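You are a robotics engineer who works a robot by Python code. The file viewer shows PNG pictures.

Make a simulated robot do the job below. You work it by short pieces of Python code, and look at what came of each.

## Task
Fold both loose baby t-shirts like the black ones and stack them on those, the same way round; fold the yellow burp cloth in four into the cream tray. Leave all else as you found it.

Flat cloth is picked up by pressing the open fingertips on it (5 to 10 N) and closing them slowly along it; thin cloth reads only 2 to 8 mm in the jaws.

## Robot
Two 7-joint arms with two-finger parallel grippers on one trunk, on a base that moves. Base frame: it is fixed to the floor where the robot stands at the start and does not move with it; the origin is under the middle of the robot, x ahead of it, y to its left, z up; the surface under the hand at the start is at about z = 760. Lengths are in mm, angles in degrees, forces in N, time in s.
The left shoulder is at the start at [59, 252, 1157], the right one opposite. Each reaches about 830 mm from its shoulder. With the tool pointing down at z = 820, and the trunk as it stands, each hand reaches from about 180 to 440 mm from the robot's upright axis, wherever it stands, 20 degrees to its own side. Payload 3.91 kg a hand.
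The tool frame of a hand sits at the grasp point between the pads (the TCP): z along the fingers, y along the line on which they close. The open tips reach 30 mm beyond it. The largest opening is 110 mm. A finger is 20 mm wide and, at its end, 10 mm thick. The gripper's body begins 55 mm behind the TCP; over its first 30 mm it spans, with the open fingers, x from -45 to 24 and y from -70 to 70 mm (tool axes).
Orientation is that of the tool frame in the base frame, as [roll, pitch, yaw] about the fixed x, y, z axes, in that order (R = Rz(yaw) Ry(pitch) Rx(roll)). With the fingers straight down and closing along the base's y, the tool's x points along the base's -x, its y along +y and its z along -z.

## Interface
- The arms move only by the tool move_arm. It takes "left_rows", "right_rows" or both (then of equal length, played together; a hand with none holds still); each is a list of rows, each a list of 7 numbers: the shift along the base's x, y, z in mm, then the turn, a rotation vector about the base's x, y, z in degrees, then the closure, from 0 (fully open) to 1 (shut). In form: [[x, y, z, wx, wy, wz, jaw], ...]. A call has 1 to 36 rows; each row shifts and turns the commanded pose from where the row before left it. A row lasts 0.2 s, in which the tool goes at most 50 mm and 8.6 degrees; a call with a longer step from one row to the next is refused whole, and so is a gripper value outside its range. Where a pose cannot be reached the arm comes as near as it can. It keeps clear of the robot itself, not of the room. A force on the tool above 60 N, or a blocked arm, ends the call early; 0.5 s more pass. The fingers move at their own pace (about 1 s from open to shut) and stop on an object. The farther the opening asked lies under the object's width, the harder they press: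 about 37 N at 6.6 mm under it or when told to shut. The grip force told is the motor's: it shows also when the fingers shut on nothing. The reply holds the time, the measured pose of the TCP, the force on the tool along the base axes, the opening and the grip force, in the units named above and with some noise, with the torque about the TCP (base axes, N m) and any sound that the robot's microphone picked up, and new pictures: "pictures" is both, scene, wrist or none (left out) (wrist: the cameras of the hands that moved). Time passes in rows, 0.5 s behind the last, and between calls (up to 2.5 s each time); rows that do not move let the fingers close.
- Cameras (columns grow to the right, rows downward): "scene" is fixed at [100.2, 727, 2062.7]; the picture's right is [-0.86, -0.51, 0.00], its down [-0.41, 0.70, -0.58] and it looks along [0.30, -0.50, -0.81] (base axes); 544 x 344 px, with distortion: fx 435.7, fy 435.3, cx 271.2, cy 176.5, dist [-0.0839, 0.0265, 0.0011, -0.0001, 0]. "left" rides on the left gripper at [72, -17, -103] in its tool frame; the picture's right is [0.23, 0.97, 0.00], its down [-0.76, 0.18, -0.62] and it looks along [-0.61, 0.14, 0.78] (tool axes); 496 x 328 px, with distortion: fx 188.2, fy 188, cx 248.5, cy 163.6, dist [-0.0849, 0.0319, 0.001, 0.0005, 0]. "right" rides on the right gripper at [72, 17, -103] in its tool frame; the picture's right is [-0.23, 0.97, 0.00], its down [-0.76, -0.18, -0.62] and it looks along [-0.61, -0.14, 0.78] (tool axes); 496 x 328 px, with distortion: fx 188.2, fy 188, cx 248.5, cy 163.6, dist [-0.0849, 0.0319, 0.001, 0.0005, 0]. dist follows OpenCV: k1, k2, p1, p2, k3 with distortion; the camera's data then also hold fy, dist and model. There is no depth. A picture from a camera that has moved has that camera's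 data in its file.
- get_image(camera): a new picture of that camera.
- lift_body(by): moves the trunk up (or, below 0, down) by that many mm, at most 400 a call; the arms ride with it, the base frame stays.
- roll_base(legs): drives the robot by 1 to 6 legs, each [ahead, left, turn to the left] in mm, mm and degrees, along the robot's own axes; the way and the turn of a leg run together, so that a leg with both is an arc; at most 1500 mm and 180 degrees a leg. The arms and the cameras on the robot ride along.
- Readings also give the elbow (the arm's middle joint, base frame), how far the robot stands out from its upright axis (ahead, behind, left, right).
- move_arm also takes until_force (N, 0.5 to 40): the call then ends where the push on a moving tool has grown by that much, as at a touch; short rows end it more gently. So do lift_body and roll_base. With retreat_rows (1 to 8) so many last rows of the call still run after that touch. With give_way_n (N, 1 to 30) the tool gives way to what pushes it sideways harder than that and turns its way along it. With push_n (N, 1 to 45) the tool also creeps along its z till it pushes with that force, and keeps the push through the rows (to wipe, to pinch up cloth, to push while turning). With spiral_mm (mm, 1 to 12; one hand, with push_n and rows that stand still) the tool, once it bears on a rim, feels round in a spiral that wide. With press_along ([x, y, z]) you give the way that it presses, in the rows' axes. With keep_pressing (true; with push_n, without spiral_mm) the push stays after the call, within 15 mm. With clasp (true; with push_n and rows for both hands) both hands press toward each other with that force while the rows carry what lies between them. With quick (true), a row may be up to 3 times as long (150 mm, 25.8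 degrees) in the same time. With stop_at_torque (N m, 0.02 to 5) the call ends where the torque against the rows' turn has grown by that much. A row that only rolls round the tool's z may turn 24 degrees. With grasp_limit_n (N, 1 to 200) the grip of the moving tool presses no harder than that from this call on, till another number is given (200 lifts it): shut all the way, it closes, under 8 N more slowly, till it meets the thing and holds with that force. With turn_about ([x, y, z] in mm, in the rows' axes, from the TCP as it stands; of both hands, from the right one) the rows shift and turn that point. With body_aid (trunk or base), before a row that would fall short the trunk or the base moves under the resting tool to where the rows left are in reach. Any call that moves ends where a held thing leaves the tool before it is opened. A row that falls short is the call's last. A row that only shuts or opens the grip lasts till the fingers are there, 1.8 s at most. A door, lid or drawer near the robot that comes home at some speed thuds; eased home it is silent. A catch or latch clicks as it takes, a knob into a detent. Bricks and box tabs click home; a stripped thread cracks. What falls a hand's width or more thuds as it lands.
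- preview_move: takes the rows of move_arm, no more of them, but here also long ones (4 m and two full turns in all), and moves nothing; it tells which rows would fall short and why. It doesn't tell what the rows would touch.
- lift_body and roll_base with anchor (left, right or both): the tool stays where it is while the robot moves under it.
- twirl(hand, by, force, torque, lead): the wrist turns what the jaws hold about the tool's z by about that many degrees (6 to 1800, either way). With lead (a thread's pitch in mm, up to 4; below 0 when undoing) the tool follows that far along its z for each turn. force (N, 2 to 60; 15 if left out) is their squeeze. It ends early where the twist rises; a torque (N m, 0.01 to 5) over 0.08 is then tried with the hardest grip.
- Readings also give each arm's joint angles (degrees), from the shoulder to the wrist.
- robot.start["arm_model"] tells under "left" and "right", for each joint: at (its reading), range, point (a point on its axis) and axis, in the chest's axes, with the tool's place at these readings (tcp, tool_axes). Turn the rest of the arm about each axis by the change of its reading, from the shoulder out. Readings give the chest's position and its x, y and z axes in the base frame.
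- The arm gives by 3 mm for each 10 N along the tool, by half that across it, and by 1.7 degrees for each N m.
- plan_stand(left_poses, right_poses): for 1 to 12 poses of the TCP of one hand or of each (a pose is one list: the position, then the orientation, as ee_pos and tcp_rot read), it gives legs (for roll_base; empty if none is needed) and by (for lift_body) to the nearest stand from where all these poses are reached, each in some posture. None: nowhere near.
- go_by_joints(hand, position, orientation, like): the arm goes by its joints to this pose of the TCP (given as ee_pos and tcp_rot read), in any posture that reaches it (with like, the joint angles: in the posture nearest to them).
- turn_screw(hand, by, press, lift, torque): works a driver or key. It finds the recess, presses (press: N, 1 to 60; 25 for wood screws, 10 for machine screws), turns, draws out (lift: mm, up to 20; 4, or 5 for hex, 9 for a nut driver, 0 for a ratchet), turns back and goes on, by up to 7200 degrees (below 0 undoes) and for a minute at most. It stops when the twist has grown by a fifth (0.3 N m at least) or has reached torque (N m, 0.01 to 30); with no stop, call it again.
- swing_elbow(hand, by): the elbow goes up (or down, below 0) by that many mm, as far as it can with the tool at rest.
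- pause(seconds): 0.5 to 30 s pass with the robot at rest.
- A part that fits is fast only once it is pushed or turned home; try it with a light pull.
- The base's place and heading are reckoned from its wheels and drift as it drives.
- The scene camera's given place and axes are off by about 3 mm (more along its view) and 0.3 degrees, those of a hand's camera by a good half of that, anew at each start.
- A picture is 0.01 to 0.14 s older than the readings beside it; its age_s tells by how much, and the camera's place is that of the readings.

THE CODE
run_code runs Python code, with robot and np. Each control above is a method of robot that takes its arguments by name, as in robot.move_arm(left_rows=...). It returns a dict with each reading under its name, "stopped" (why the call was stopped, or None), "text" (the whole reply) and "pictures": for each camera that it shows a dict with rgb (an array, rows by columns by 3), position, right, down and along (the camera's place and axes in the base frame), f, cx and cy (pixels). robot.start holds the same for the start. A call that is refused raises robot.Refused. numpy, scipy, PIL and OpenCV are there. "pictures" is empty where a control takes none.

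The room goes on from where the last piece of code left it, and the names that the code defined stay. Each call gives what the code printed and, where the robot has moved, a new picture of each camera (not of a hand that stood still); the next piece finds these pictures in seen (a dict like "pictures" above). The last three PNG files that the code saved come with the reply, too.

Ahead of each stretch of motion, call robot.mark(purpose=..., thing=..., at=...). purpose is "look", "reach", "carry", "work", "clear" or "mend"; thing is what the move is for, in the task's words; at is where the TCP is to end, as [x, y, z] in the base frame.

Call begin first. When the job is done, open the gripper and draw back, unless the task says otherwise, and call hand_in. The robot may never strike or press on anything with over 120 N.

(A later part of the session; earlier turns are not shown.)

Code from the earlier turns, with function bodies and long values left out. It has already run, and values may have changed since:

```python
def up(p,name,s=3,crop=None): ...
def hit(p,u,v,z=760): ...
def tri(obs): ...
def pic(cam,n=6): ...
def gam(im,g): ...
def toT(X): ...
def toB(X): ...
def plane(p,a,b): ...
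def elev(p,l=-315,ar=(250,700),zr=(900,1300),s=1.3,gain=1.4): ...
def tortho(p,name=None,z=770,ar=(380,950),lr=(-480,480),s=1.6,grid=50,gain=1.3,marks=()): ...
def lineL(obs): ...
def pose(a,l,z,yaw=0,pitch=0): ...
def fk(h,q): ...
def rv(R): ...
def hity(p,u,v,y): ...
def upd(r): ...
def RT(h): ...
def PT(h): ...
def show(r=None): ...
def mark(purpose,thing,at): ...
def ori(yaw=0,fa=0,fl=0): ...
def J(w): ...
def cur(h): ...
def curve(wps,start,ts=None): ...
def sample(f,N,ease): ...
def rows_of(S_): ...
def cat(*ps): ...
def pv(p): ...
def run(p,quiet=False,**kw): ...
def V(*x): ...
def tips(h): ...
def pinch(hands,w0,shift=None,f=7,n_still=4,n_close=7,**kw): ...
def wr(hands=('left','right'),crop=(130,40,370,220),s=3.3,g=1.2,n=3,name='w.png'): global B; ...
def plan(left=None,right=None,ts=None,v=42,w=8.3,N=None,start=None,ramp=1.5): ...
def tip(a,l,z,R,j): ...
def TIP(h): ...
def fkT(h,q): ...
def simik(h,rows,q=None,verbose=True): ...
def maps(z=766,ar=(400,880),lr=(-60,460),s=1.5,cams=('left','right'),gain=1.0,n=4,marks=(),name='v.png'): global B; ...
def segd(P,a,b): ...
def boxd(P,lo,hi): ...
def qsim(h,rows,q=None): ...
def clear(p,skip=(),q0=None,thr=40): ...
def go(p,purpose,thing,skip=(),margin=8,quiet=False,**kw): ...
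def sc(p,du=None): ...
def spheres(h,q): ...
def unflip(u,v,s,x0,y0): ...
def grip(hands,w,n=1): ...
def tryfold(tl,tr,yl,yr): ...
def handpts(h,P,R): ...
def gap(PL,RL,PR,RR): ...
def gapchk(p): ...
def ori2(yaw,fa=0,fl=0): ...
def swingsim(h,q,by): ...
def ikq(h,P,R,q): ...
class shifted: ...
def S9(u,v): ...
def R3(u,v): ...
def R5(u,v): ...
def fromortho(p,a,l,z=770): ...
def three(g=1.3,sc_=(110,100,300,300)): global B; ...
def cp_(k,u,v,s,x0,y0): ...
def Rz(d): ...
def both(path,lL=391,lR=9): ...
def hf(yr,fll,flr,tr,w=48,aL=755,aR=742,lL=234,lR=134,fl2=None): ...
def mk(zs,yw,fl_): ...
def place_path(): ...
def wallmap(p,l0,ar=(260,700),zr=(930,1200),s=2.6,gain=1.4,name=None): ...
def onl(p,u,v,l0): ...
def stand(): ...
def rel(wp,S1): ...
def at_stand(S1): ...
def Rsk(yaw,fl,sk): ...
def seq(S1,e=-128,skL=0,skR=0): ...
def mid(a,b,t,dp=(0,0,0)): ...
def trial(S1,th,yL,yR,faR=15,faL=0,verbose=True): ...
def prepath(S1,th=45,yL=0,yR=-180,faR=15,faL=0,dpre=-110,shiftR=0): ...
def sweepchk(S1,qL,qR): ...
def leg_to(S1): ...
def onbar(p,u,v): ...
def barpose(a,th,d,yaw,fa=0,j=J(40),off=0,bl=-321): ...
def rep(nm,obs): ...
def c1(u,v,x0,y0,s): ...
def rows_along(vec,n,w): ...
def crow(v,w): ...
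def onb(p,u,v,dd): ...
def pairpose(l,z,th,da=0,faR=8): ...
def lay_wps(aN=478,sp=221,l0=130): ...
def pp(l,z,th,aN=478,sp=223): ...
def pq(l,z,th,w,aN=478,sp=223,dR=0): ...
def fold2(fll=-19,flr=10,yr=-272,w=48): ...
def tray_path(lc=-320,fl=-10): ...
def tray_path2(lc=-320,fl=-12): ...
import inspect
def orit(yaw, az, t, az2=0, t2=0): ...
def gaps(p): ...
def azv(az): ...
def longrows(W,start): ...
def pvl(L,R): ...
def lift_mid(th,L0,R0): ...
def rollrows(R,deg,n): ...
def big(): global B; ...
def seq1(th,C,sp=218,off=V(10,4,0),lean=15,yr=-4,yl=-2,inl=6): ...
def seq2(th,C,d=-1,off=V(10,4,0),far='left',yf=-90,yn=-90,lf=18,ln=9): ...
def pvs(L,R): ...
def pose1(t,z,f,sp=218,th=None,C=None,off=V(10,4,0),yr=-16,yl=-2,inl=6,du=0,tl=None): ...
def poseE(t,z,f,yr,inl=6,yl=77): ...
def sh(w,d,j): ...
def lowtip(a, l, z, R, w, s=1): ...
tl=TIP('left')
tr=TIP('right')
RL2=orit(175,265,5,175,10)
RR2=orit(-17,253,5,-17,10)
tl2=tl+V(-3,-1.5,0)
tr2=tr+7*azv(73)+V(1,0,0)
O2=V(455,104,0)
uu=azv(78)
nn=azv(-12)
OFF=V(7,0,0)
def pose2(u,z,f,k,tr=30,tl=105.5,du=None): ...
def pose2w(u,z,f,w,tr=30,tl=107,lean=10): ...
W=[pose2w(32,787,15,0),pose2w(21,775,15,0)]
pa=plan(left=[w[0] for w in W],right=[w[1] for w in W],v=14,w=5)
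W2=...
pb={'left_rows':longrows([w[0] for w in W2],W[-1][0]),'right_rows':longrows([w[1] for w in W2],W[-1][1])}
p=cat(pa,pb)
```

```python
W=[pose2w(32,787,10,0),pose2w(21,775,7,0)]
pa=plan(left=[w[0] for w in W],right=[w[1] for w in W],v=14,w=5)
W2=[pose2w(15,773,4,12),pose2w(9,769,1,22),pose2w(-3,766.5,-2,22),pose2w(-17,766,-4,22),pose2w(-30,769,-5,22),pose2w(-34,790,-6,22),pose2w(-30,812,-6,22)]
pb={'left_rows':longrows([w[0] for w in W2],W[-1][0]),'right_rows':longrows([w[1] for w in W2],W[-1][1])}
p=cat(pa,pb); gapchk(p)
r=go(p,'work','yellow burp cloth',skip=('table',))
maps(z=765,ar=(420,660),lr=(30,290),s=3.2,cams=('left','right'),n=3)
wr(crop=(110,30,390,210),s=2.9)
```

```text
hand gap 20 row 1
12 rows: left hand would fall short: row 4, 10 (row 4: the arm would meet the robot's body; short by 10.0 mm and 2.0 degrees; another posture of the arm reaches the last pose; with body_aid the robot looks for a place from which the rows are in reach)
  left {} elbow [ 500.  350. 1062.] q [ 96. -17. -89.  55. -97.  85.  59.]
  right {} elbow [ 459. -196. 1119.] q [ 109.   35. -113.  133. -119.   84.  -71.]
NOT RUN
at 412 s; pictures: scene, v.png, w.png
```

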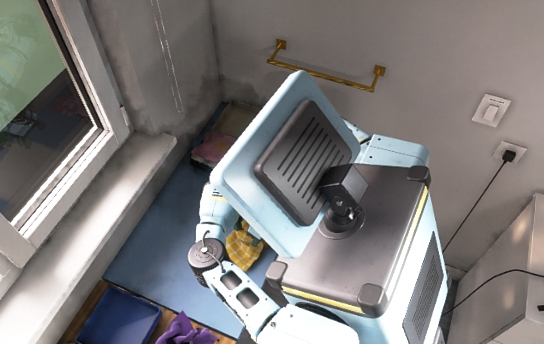

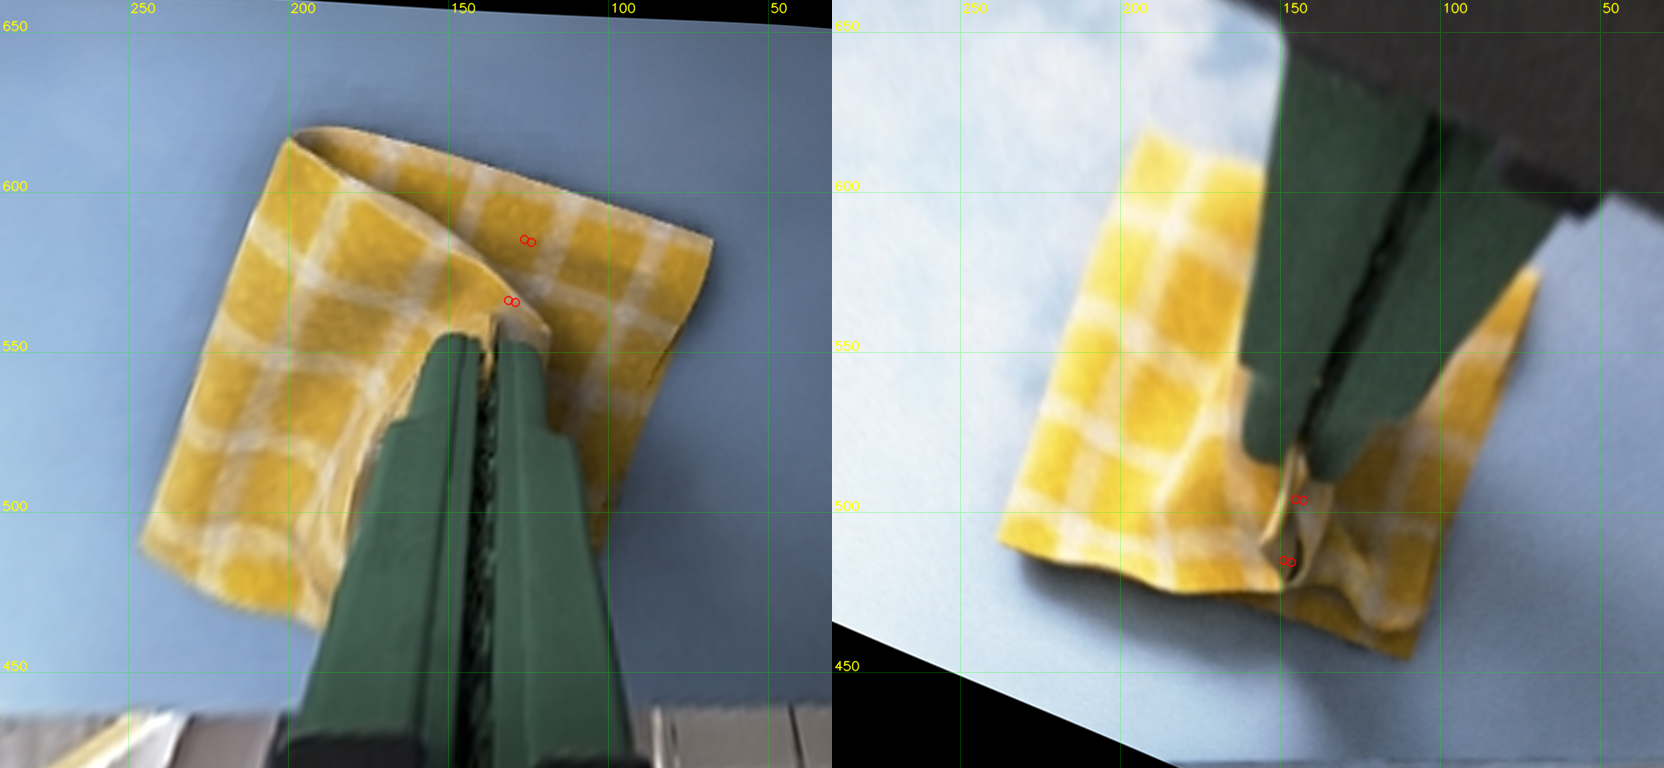

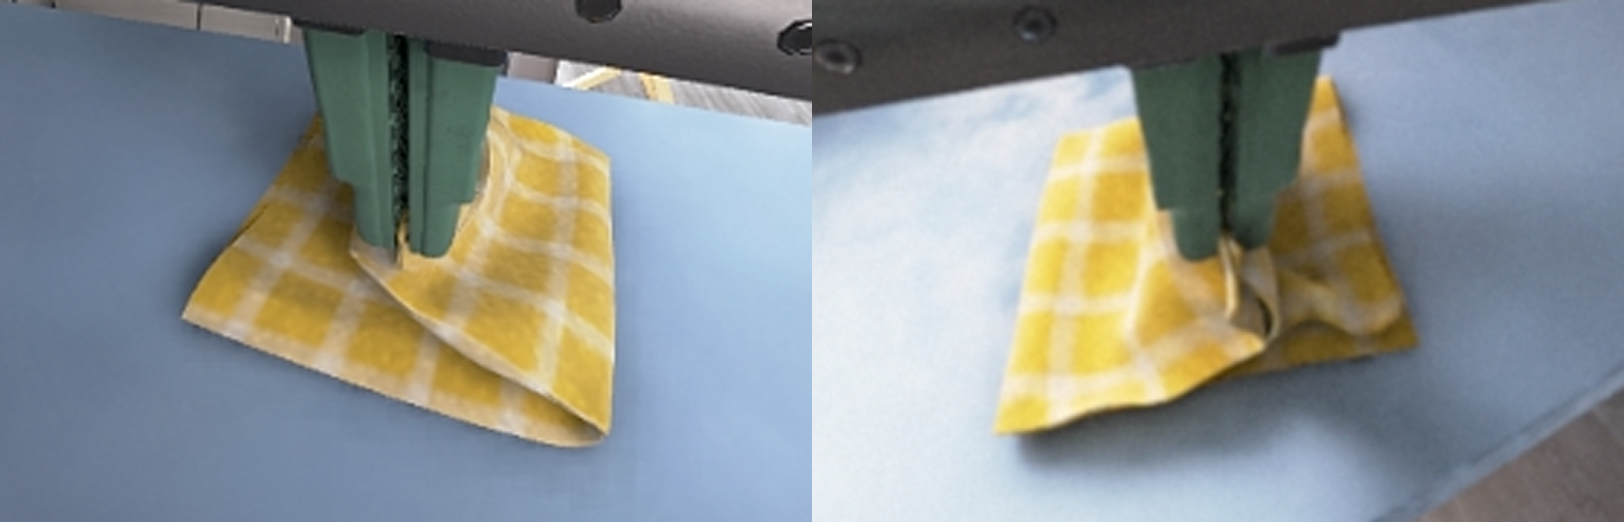

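```python
def pose3(u,z,fL,fR,w,ll=6,lr=12):
    a=O2+uu*(u-7)+nn*107+OFF; b=O2+uu*u+nn*30
    return tip(a[0],a[1],z+1.5,orit(164,78,fL,168,ll),J(w)), tip(b[0],b[1],z,orit(-10,78,fR,-12,lr),J(w))
W=[pose3(32,787,7,11,0,8,11),pose3(21,775,2,9,0)]
pa=plan(left=[w[0] for w in W],right=[w[1] for w in W],v=14,w=5)
W2=[pose3(15,773,0,6,12),pose3(9,769,-2,2,22),pose3(-3,766.5,-5,-2,22),pose3(-17,766,-7,-4,22),pose3(-30,769,-9,-5,22),pose3(-34,790,-9,-6,22),pose3(-30,812,-9,-6,22)]
pb={'left_rows':longrows([w[0] for w in W2],W[-1][0]),'right_rows':longrows([w[1] for w in W2],W[-1][1])}
p=cat(pa,pb); gaps(p)
r=go(p,'work','yellow burp cloth',skip=('table',))
if r:
    maps(z=765,ar=(420,660),lr=(30,290),s=3.2,cams=('left','right'),n=3)
    wr(crop=(110,30,390,210),s=2.9)
```

```text
[(20, 20, 4), (20, 20, 4), (20, 20, 4), (20, 20, 4), (20, 20, 4), (19, 20, 4), (19, 20, 4), (19, 20, 4), (20, 20, 4), (20, 20, 4), (20, 20, 4), (20, 20, 4), (20, 20, 4)]
12 rows: every row is in reach
  left {} elbow [ 508.  371. 1057.] q [  96.  -13.  -89.   64. -100.   81.   63.]
  right {} elbow [ 460. -194. 1116.] q [ 108.   35. -113.  134. -121.   85.  -69.]
left P [562.2  49.3 843.7] z [-0.13 -0.13 -0.98] y [-0.26 -0.95  0.16] F [0.1 0.7 0.3] w 22.6 g 0.1 elb [ 509.  370. 1058.] q [  96.  -13.  -89.   64. -100.   81.   64.]
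right P [472.7  72.7 841.8] z [ 0.18 -0.14 -0.97] y [ 0.18  0.98 -0.11] F [-0.1  0.1 -0.1] w 21.8 g 0.1 elb [ 459. -195. 1116.] q [ 108.   35. -112.  134. -121.   85.  -69.]
t 414.7 base [106.1, 259.3, 4.1] chest [ 181.  242. 1166.]
  > left joints allow a turn about the tool's z of: [230.0, -110.0]
  > right joints allow a turn about the tool's z of: [160.0, -120.0]
  > stops so far: 1
at 415 s; pictures: scene, right, left, v.png, w.png
```

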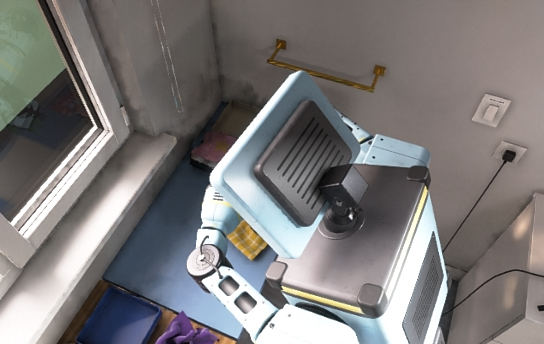

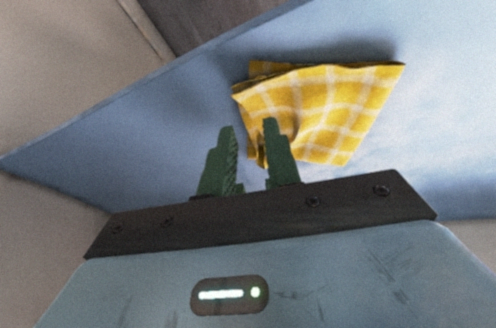

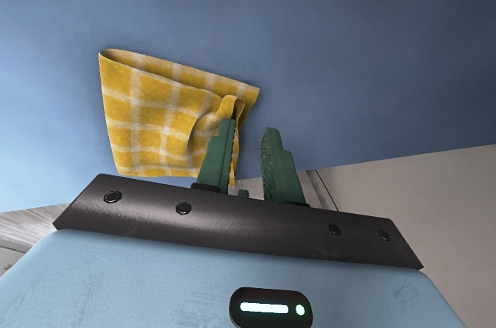

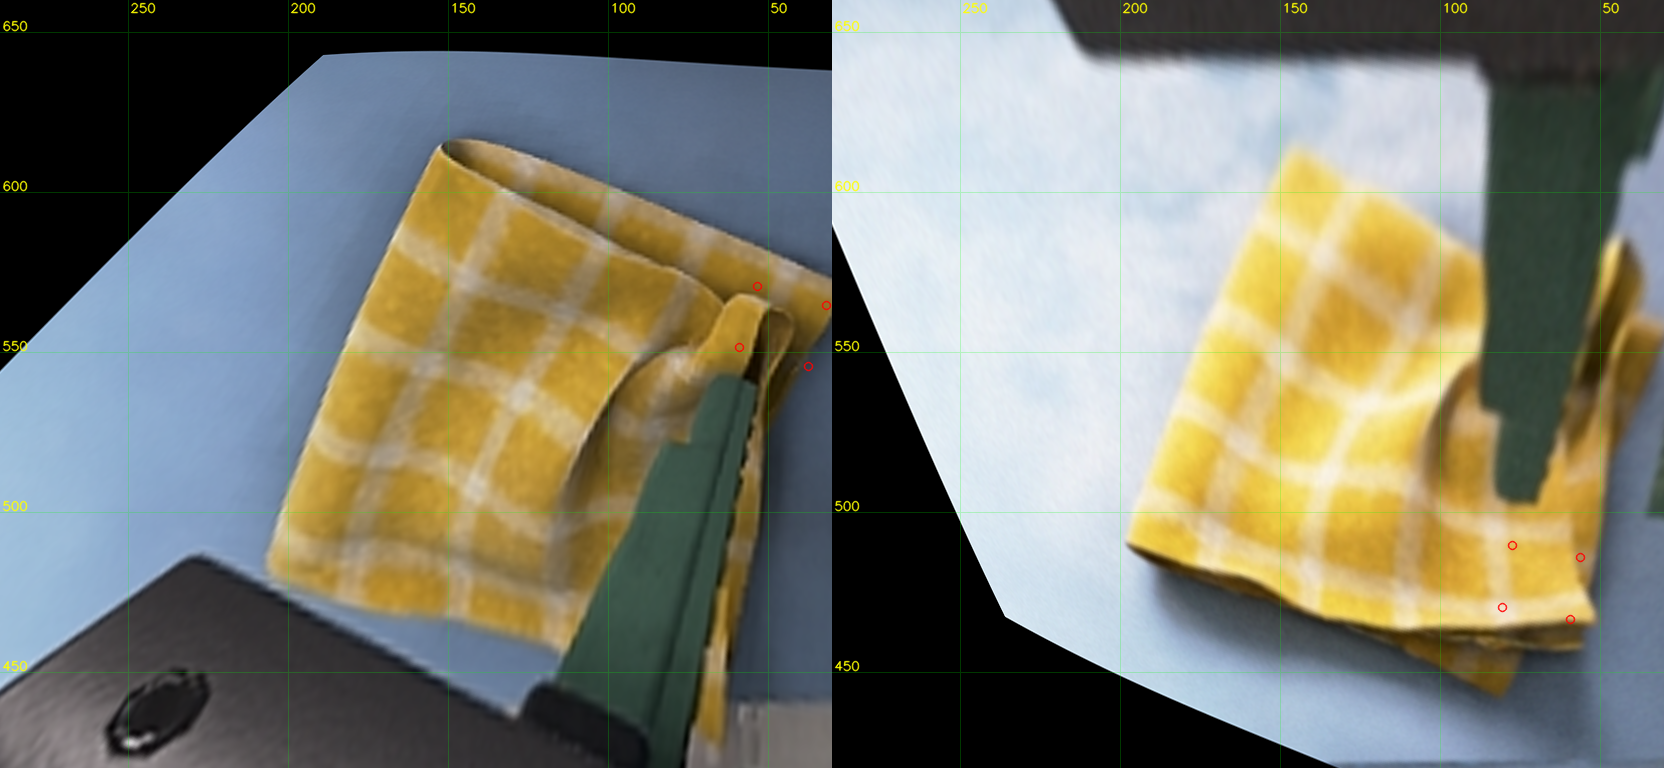

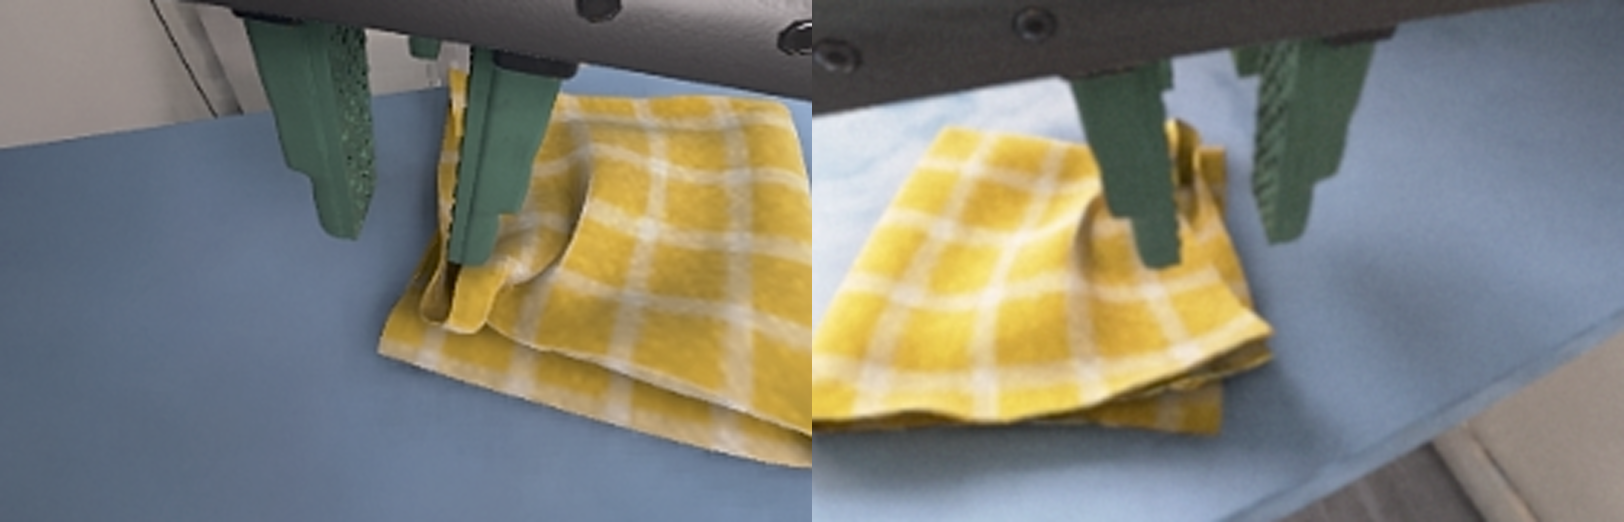

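```python
B={k:pic(k,8) for k in('left','right')}
up(gam(B['left']['rgb'],1.1),'l.png',8,crop=(150,60,300,200));up(gam(B['right']['rgb'],0.9),'r.png',8,crop=(210,50,360,195))
for k in B: print(k,toT(B[k]['position']).round(),np.round(tips(k)))
```

```text
left [649.  57. 936.] [[552.  59. 813.]
 [571.  53. 812.]
 [546.  38. 817.]
 [565.  32. 815.]]
right [386. 115. 926.] [[486.  56. 816.]
 [467.  59. 812.]
 [490.  78. 813.]
 [470.  81. 809.]]
at 415 s; pictures: l.png, r.png
```

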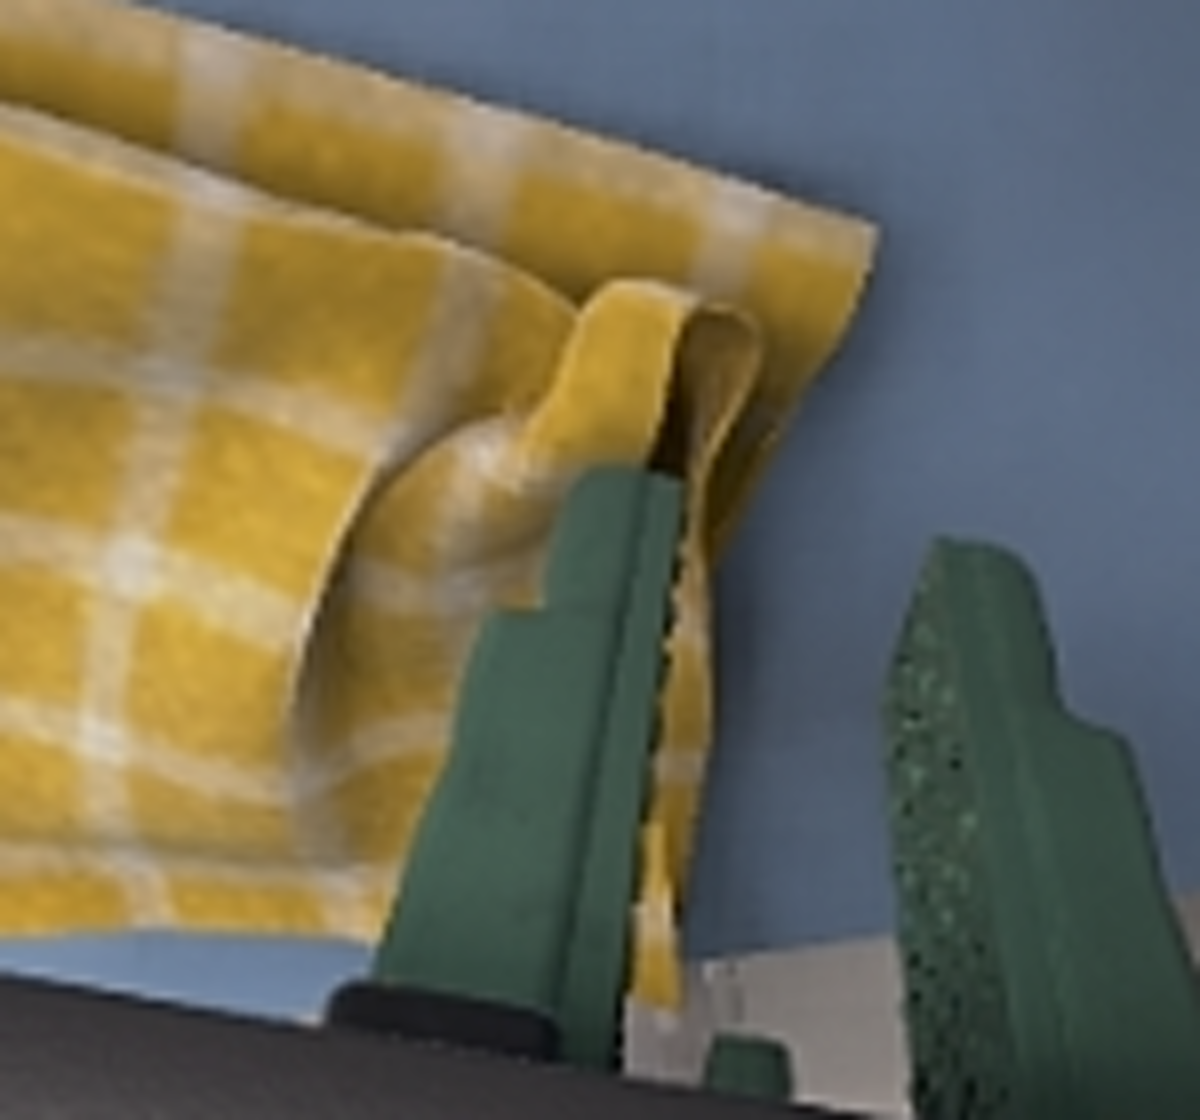

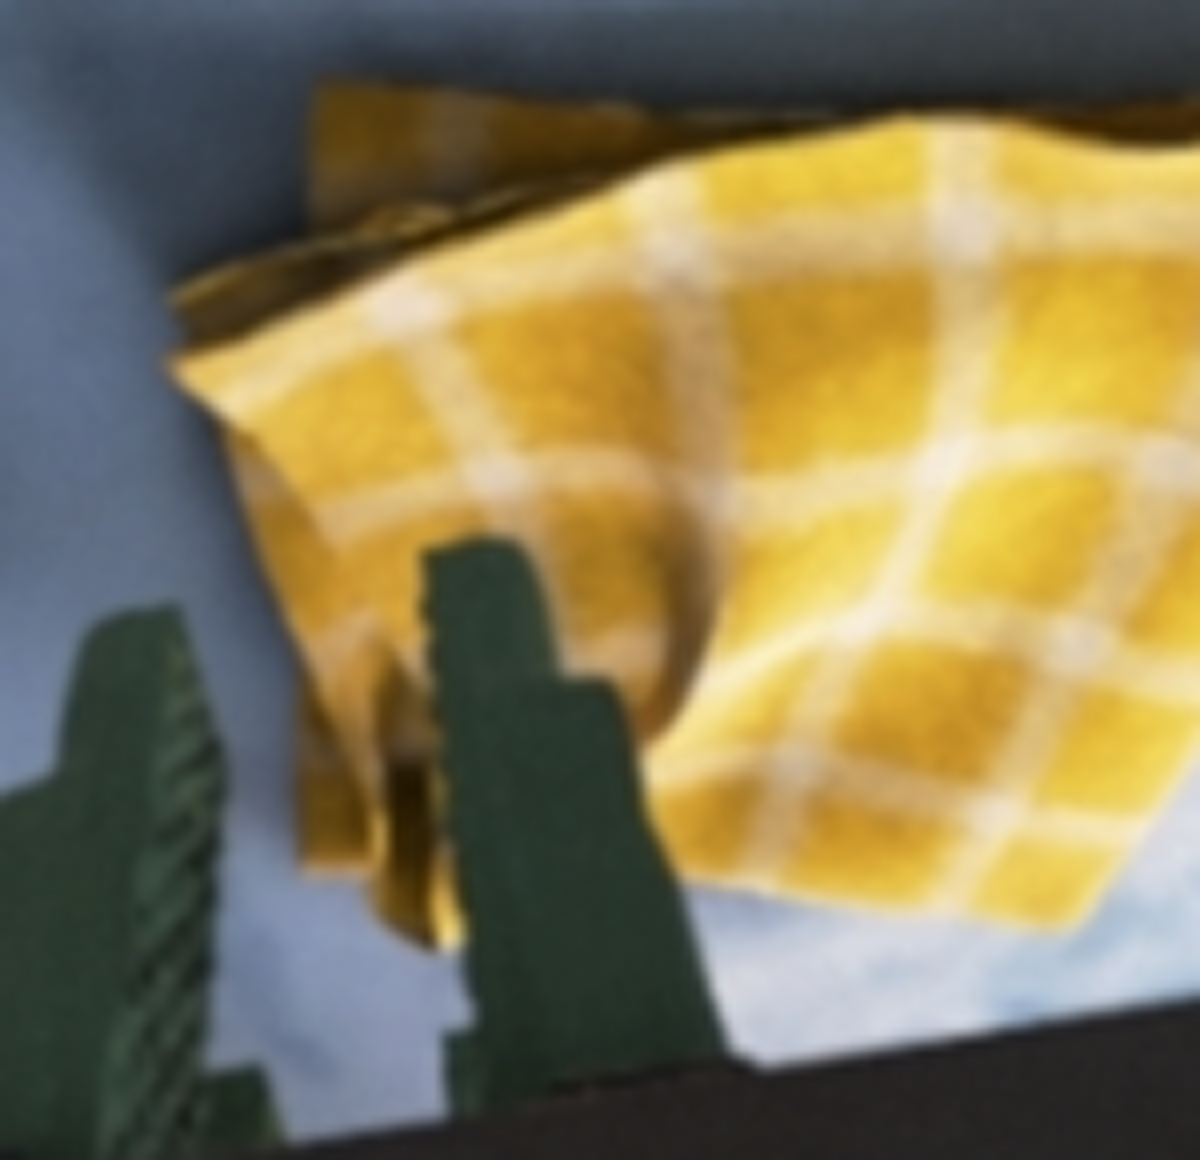

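```python
def L_(x,y): return (BLs,150+x/8,60+y/8)
def R_(x,y): return (B['right'],210+x/8,50+y/8)
BLs=dict(B['left']); BLs['position']=np.asarray(B['left']['position'])-toB(V(6,-2,0))
for nm,a,b in[('lip loop top',L_(700,305),R_(445,950)),('top near corner',L_(660,1008),R_(170,365)),('low far corner',L_(878,230),R_(303,872)),
              ('closed corner',(BLs,99.5,52),R_(1075,930)),('2nd fold near',(BLs,117,174),(B['right'],405,64))]:
    X,e=tri([a,b]); print(nm,toT(X).round(),e)
print('low near corner',toT(hit(B['right'],210+318/8,50+80/8,761)).round())
up(gam(B['right']['rgb'],0.9),'r.png',6,crop=(220,40,420,190))
```

```text
lip loop top [566.  52. 782.] [0.1, 0.1]
top near corner [454.  65. 791.] [3.0, 3.0]
low far corner [563.  28. 761.] [0.6, 0.6]
closed corner [610. 149. 770.] [2.3, 2.3]
2nd fold near [486. 198. 774.] [4.2, 4.2]
low near corner [444.  80. 761.]
at 415 s; pictures: r.png
```

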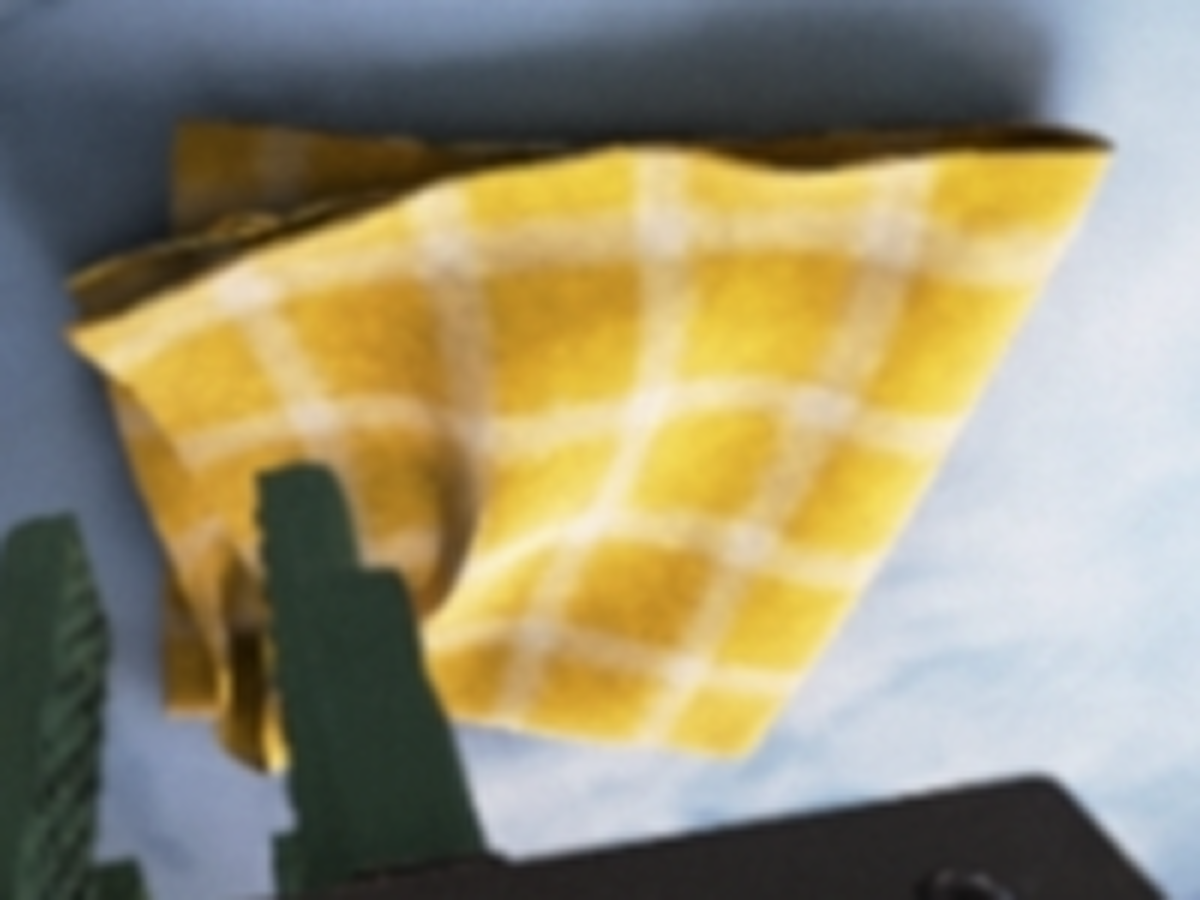

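```python
P0=V(444,80,0); u2=azv(68.5); n2=azv(-22); OFF=V(6,-2,0)
def lf(u,t,z,f=-12,w=22,ll=6,yaw=160):
    # left hand: inner bottom edge of its +u finger at (u,t,z)
    R=orit(yaw,68.5,f,158,ll); s=1 if R[:,1]@u2>0 else -1
    X=P0+OFF+u2*u+n2*t+V(0,0,z)
    return (X-R@V(0,s*w/2,30),R,J(w))
def rf(u,t,z,f=0,w=22,lr=11,yaw=-20):
    X=P0+u2*u+n2*t; return tip(X[0],X[1],z,orit(yaw,68.5,f,-22,lr),J(w))
Lw=[lf(33,116,797),lf(33,116,779),lf(24,116,771.5),lf(12,116,767),lf(0,116,765.5,f=-14),lf(0,116,785,f=-14)]
Rw=[rf(16,30,785),rf(18,30,762.3),rf(18,30,762.3),rf(18,30,762.3),rf(18,30,762.3),rf(18,30,762.3)]
pa=plan(left=Lw[:2],right=Rw[:2],v=18,w=6,ramp=1.2)
pb=plan(left=Lw[2:],right=Rw[2:],start={'left':Lw[1],'right':Rw[1]},v=9,w=4,ramp=0)
p=cat(pa,pb); gaps(p); pv(p); clear(p,('table',))
```

```text
[(19, 20, 4), (23, 20, 4), (32, 16, 12), (32, 8, 20), (33, 8, 20), (33, 8, 20), (32, 8, 20), (32, 4, 20), (31, 4, 20), (31, 4, 20), (31, 4, 20), (31, 4, 20), (32, 4, 20)]
12 rows: every row is in reach
  left {} elbow [ 495.  355. 1041.] q [ 92. -16. -89.  56. -99.  77.  54.]
  right {} elbow [ 453. -191. 1076.] q [ 101.   34. -113.  129. -129.   80.  -60.]
at 415 s; pictures: scene
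```

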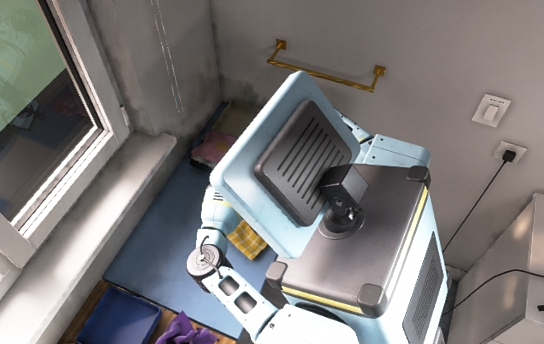

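```python
r=go(p,'work','yellow burp cloth',skip=('table',))
if r:
    maps(z=765,ar=(420,660),lr=(-10,250),s=3.2,cams=('left','right'),n=3)
    wr(crop=(90,30,410,210),s=2.6)
```

```text
12 rows: every row is in reach
  left {} elbow [ 495.  355. 1041.] q [ 92. -16. -89.  56. -99.  77.  54.]
  right {} elbow [ 453. -191. 1076.] q [ 101.   34. -113.  129. -129.   80.  -60.]
left P [559.9  29.9 816. ] z [-0.18 -0.19 -0.96] y [-0.32 -0.92  0.24] F [ 0.2  0.4 -0.4] w 22.6 g 0.1 elb [ 496.  356. 1040.] q [ 92. -16. -89.  56. -99.  76.  54.]
right P [472.7  87.4 793.3] z [ 0.18 -0.07 -0.98] y [ 0.34  0.94 -0.01] F [ 0.1 -1.   6.7] w 22.2 g 0.2 elb [ 455. -191. 1079.] q [ 102.   34. -114.  129. -129.   80.  -60.]
t 417.5 base [106.1, 259.3, 4.1] chest [ 181.  242. 1166.]
  > left joints allow a turn about the tool's z of: [220.0, -120.0]
  > right joints allow a turn about the tool's z of: [280.0, -130.0]
  > stops so far: 1
at 417 s; pictures: scene, right, left, v.png, w.png
```

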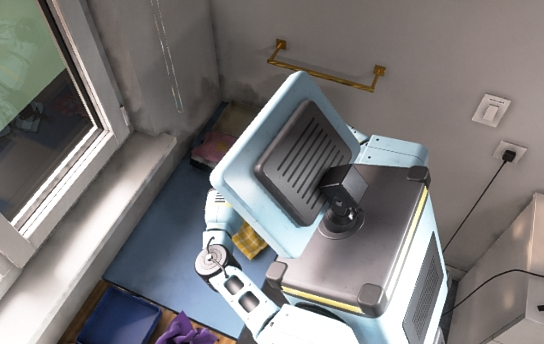

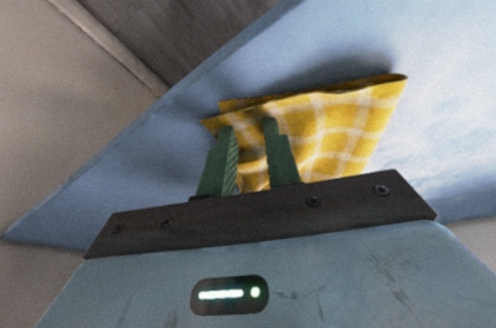

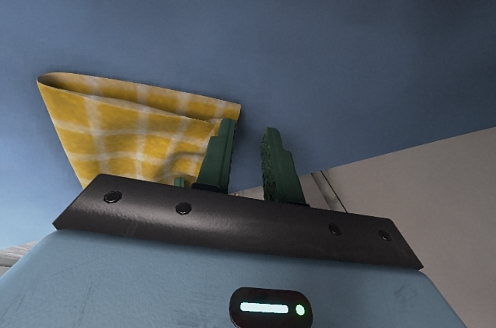

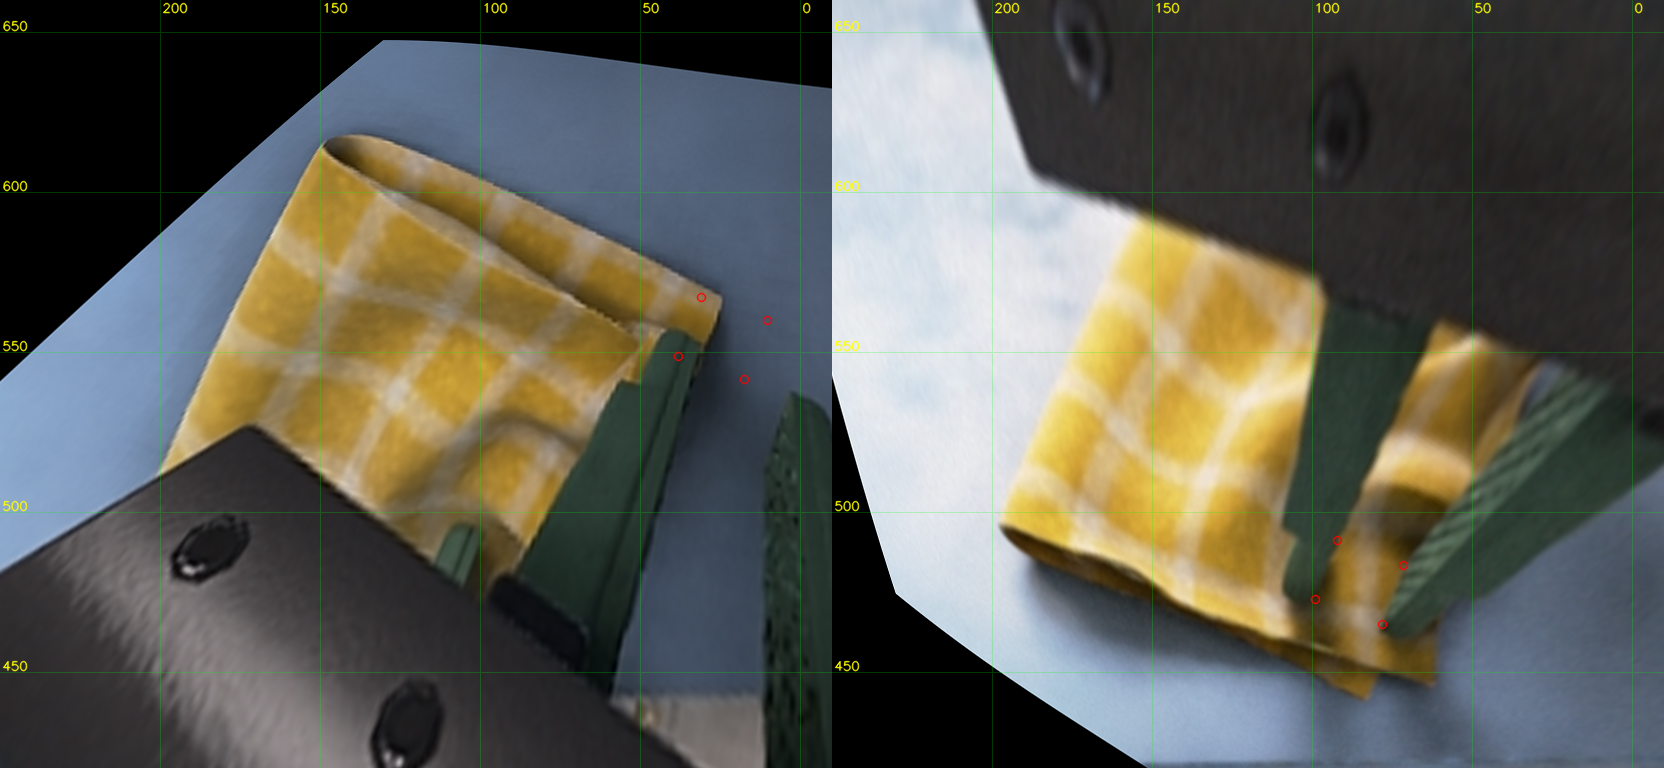

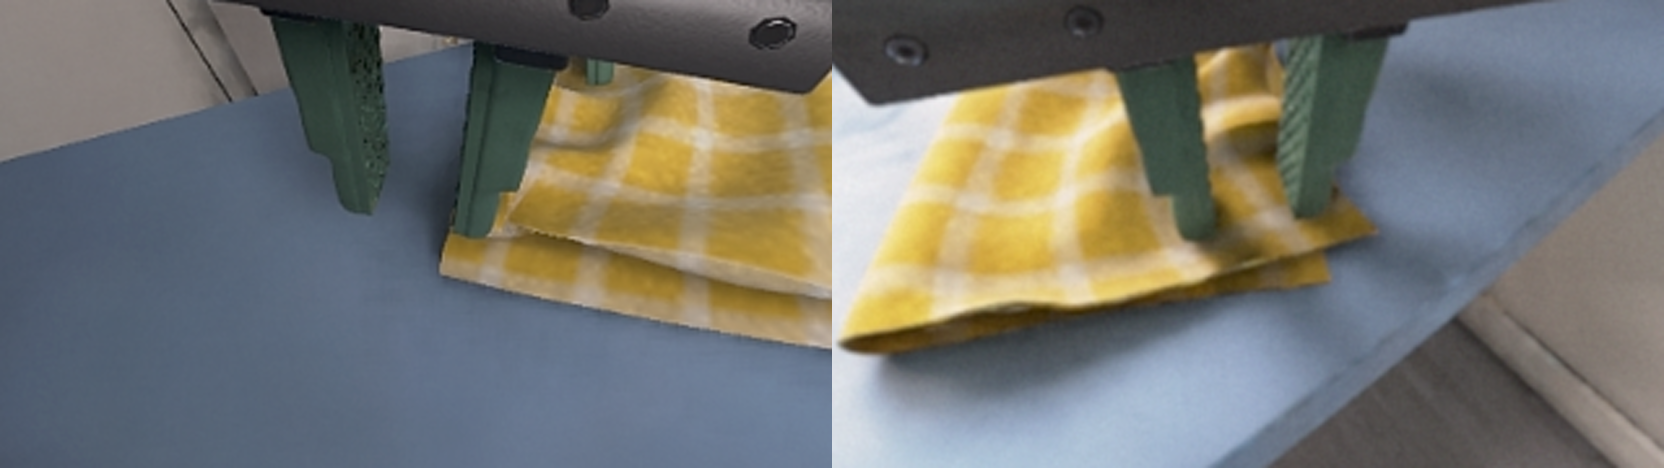

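```python
def tray_path3(lc=-322,fl=-8,yaw=-90):
    A=[tip(500,75,850,ori(-30,4,2),1),tip(590,40,960,ori(-55,20,0),1),tip(690,-30,1000,ori(-75,38,-2),1),tip(765,-140,1000,ori(yaw,52,-4),1),tip(797,-262,975,ori(yaw,62,fl*.9),1),tip(806,lc,915,ori(yaw,58,fl),1)]
    Bp=[tip(815,lc,872,ori(yaw,53,fl),1),tip(795,lc,835,ori(yaw,45,fl),1),tip(762,lc,800,ori(yaw,35,fl),1),tip(730,lc,776,ori(yaw,26,fl),1)]
    return A,Bp
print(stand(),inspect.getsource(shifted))
for S in[stand(),(139,285,-3.5),(105,325,-3.5),(139,325,-3.5),(139,243,-15),(130,200,-20)]:
  for fl in(-12,-4):
    A,Bp=tray_path3(fl=fl)
    W=[rel(w,S) for w in A+Bp]
    p=plan(right=W,v=45)
    t=robot.preview_move(right_rows=longrows(W,cur('right')))['text']
    print('==',np.round(S),fl,t[:230])
    try:
        with at_stand(S): clear(p,('table','cloth'),thr=60)
    except Exception as e: print('err',e); break
```

```text
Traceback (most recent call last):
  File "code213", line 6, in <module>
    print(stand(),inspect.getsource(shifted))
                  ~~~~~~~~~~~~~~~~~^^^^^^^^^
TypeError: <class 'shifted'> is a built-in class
at 417 s; pictures: none, as the robot has not moved
```

```python
print(stand())
for S in[stand(),(139,285,-3.5),(105,325,-3.5),(139,325,-3.5),(139,243,-15),(130,200,-20)]:
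  for fl in(-12,-4):
    A,Bp=tray_path3(fl=fl)
    W=[rel(w,S) for w in A+Bp]
    p=plan(right=W,v=45)
    t=robot.preview_move(right_rows=longrows(W,cur('right')))['text']
    print('==',np.round(S),fl,t[:200])
    with at_stand(S): clear(p,('table','cloth'),thr=60)
```

```text
(np.float64(139.46205081436042), np.float64(242.98978658094407), -3.5)
== [139. 243.  -4.] -12 right hand would fall short: row 2, 3, 4, 5, 6, 7, 8, 9, 10 (row 2: the arm would meet the other arm; short by 134.0 mm and 28.0 degrees; another posture of the arm reaches the last pose; with body_ai
  right {'rail': (-44, 'elbow', 17), 'rwall': (43, 'elbow', 15), 'stack': (2, 'cam', 22), 'tray': (24, 'body', 21)} elbow [ 363. -290. 1115.] q [ 106.   58. -111.   71. -110.   39.  -65.]
== [139. 243.  -4.] -4 right hand would fall short: row 2, 3, 4, 5, 6, 7, 8, 9, 10 (row 2: the arm would meet the other arm; short by 134.0 mm and 28.0 degrees; another posture of the arm reaches the last pose; with body_ai
  right {'rail': (-43, 'fore', 16), 'rwall': (40, 'elbow', 15), 'stack': (23, 'cam', 22), 'tray': (24, 'body', 21)} elbow [ 361. -291. 1118.] q [ 107.   58. -113.   66.  -90.   36.  -81.]
== [139. 285.  -4.] -12 right hand would fall short: row 2, 3, 4, 5, 6, 7, 8, 9, 10 (row 2: the arm would meet the other arm; short by 134.0 mm and 28.0 degrees; another posture of the arm reaches the last pose; with body_ai
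  right {'rail': (-13, 'elbow', 14), 'stack': (2, 'cam', 23), 'tray': (24, 'body', 22)} elbow [ 367. -246. 1119.] q [ 108.   57. -117.   63.  -98.   35.  -77.]
== [139. 285.  -4.] -4 right hand would fall short: row 2, 3, 4, 5, 6, 7, 8, 9, 10 (row 2: the arm would meet the other arm; short by 134.0 mm and 28.0 degrees; another posture of the arm reaches the last pose; with body_ai
  right {'rail': (-19, 'fore', 17), 'rwall': (54, 'wrist', 20), 'stack': (23, 'cam', 23), 'tray': (24, 'body', 22)} elbow [ 364. -246. 1110.] q [ 104.   57. -111.   56.  -79.   36.  -96.]
== [105. 325.  -4.] -12 right hand would fall short: row 1, 2, 3, 4, 5, 6, 7, 8, 9, 10 (row 1: the arm would meet the other arm; short by 50.0 mm and 5.0 degrees; another posture of the arm reaches the last pose; with body_a
  right {'rail': (26, 'fore', 18), 'stack': (2, 'cam', 24), 'tray': (24, 'body', 23)} elbow [ 371. -169. 1088.] q [ 101.   47. -108.   36.  -78.   37. -103.]
== [105. 325.  -4.] -4 right hand would fall short: row 1, 2, 3, 4, 5, 6, 7, 8, 9, 10 (row 1: the arm would meet the other arm; short by 50.0 mm and 5.0 degrees; another posture of the arm reaches the last pose; with body_a
  right {'rail': (14, 'fore', 18), 'rwall': (53, 'wrist', 19), 'stack': (23, 'cam', 24), 'tray': (24, 'body', 23)} elbow [ 392. -140. 1066.] q [  95.   41.  -93.   17.  -67.   47. -125.]
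== [139. 325.  -4.] -12 every row is in reach
  right {'rail': (17, 'fore', 17), 'stack': (2, 'cam', 23), 'tray': (24, 'body', 22)} elbow [ 372. -201. 1113.] q [ 106.   56. -117.   52.  -84.   33.  -91.]
== [139. 325.  -4.] -4 every row is in reach
  right {'rail': (7, 'fore', 17), 'rwall': (53, 'wrist', 19), 'stack': (23, 'cam', 23), 'tray': (24, 'body', 22)} elbow [ 372. -197. 1095.] q [ 100.   55. -105.   44.  -70.   39. -111.]
== [139 243 -15] -12 right hand would fall short: row 1, 2, 3, 4, 5, 6, 7, 8, 9, 10 (row 1: the arm would meet the other arm; short by 58.0 mm and 5.0 degrees; another posture of the arm reaches the last pose; with body_a
  right {'rail': (0, 'elbow', 15), 'fwall': (51, 'body', 19), 'stack': (6, 'cam', 23), 'tray': (19, 'body', 23)} elbow [ 408. -179. 1066.] q [ 98.  20. -93.  30. -97.  46. -91.]
== [139 243 -15] -4 right hand would fall short: row 1, 2, 3, 4, 5, 6, 7, 8, 9, 10 (row 1: the arm would meet the other arm; short by 58.0 mm and 5.0 degrees; another posture of the arm reaches the last pose; with body_a
  right {'rail': (-2, 'elbow', 15), 'fwall': (48, 'body', 19), 'stack': (18, 'cam', 23), 'tray': (21, 'body', 23)} elbow [ 427. -140. 1063.] q [  98.   13.  -83.   10.  -86.   51. -113.]
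== [130 200 -20] -12 right hand would fall short: row 1, 2, 3, 4, 5, 6, 7, 8, 9, 10 (row 1: the arm would meet the other arm; short by 101.0 mm and 7.0 degrees; another posture of the arm reaches the last pose; with body_
  right {'rail': (-17, 'elbow', 1), 'rwall': (59, 'elbow', 1), 'fwall': (49, 'body', 20), 'stack': (-22, 'body', 22), 'tray': (16, 'body', 24)} elbow [ 412. -131. 1062.] q [  97.   -1.  -84.   10. -101.   48.  -98.]
== [130 200 -20] -4 right hand would fall short: row 1, 2, 3, 4, 5, 6, 7, 8, 9, 10 (row 1: the arm would meet the other arm; short by 101.0 mm and 7.0 degrees; another posture of the arm reaches the last pose; with body_
  right {'rail': (-17, 'elbow', 1), 'rwall': (59, 'elbow', 1), 'fwall': (52, 'body', 20), 'stack': (-21, 'body', 21), 'tray': (11, 'body', 24)} elbow [ 396. -173. 1056.] q [ 96.   7. -82.  22. -96.  53. -97.]
at 417 s; pictures: scene
```

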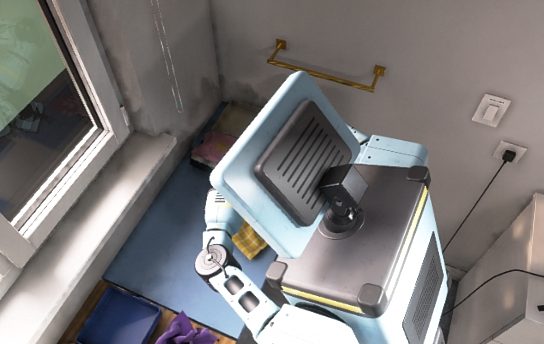

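```python
Lw=[tip(565,45,850,orit(158,68.5,-14,158,6),J(25)),tip(570,190,885,orit(140,68.5,-8,158,2),J(35)),tip(520,370,900,ori(110,8,0),J(45))]
def rp(u,t,z,w,f=-5,lr=8,yaw=-22):
    X=P0+u2*u+n2*t; return tip(X[0],X[1],z,orit(yaw,68.5,f,-22,lr),J(w))
Rw=[rf(18,30,785),rp(12,50,800,40,f=-2,lr=10),rp(6,70,792,54)]
p=plan(left=Lw,right=Rw,v=44,ramp=1.5); gaps(p)
r=go(p,'reach','yellow burp cloth',skip=('table','cloth'))
if r:
    maps(z=765,ar=(420,660),lr=(-10,250),s=3.2,cams=('right',),n=6)
    up(gam(B['right']['rgb'],0.9),'r.png',5,crop=(170,40,420,200))
```

```text
[(32, 4, 20), (36, 4, 20), (44, 4, 21), (35, 20, 1), (15, 21, 0), (19, 20, 0), (44, 20, 0), (62, 22, 0), (92, 22, 0), (124, 2, 0), (140, 2, 0), (148, 2, 0)]
11 rows: every row is in reach
  left {} elbow [ 489.  678. 1123.] q [ 107.   42.  -91.  135. -106.   91.   26.]
  right {} elbow [ 454. -202. 1108.] q [ 107.   36. -111.  124. -116.   81.  -68.]
left P [516.1 370.  930.1] z [ 0.14  0.01 -0.99] y [-0.93 -0.34 -0.13] F [ 0.4  0.5 -0.4] w 44.4 g 0.0 elb [ 490.  677. 1124.] q [ 107.   42.  -91.  134. -106.   91.   26.]
right P [507.8  63.4 819.9] z [ 0.09 -0.13 -0.99] y [ 0.38  0.92 -0.09] F [-0.2  0.1  0. ] w 52.9 g 0.1 elb [ 452. -202. 1105.] q [ 106.   36. -110.  124. -116.   81.  -69.]
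t 420.3 base [106.1, 259.3, 4.1] chest [ 181.  242. 1166.]
  > left joints allow a turn about the tool's z of: [200.0, -150.0]
  > right joints allow a turn about the tool's z of: [260.0, -120.0]
  > stops so far: 1
at 420 s; pictures: scene, right, left, v.png, r.png
```

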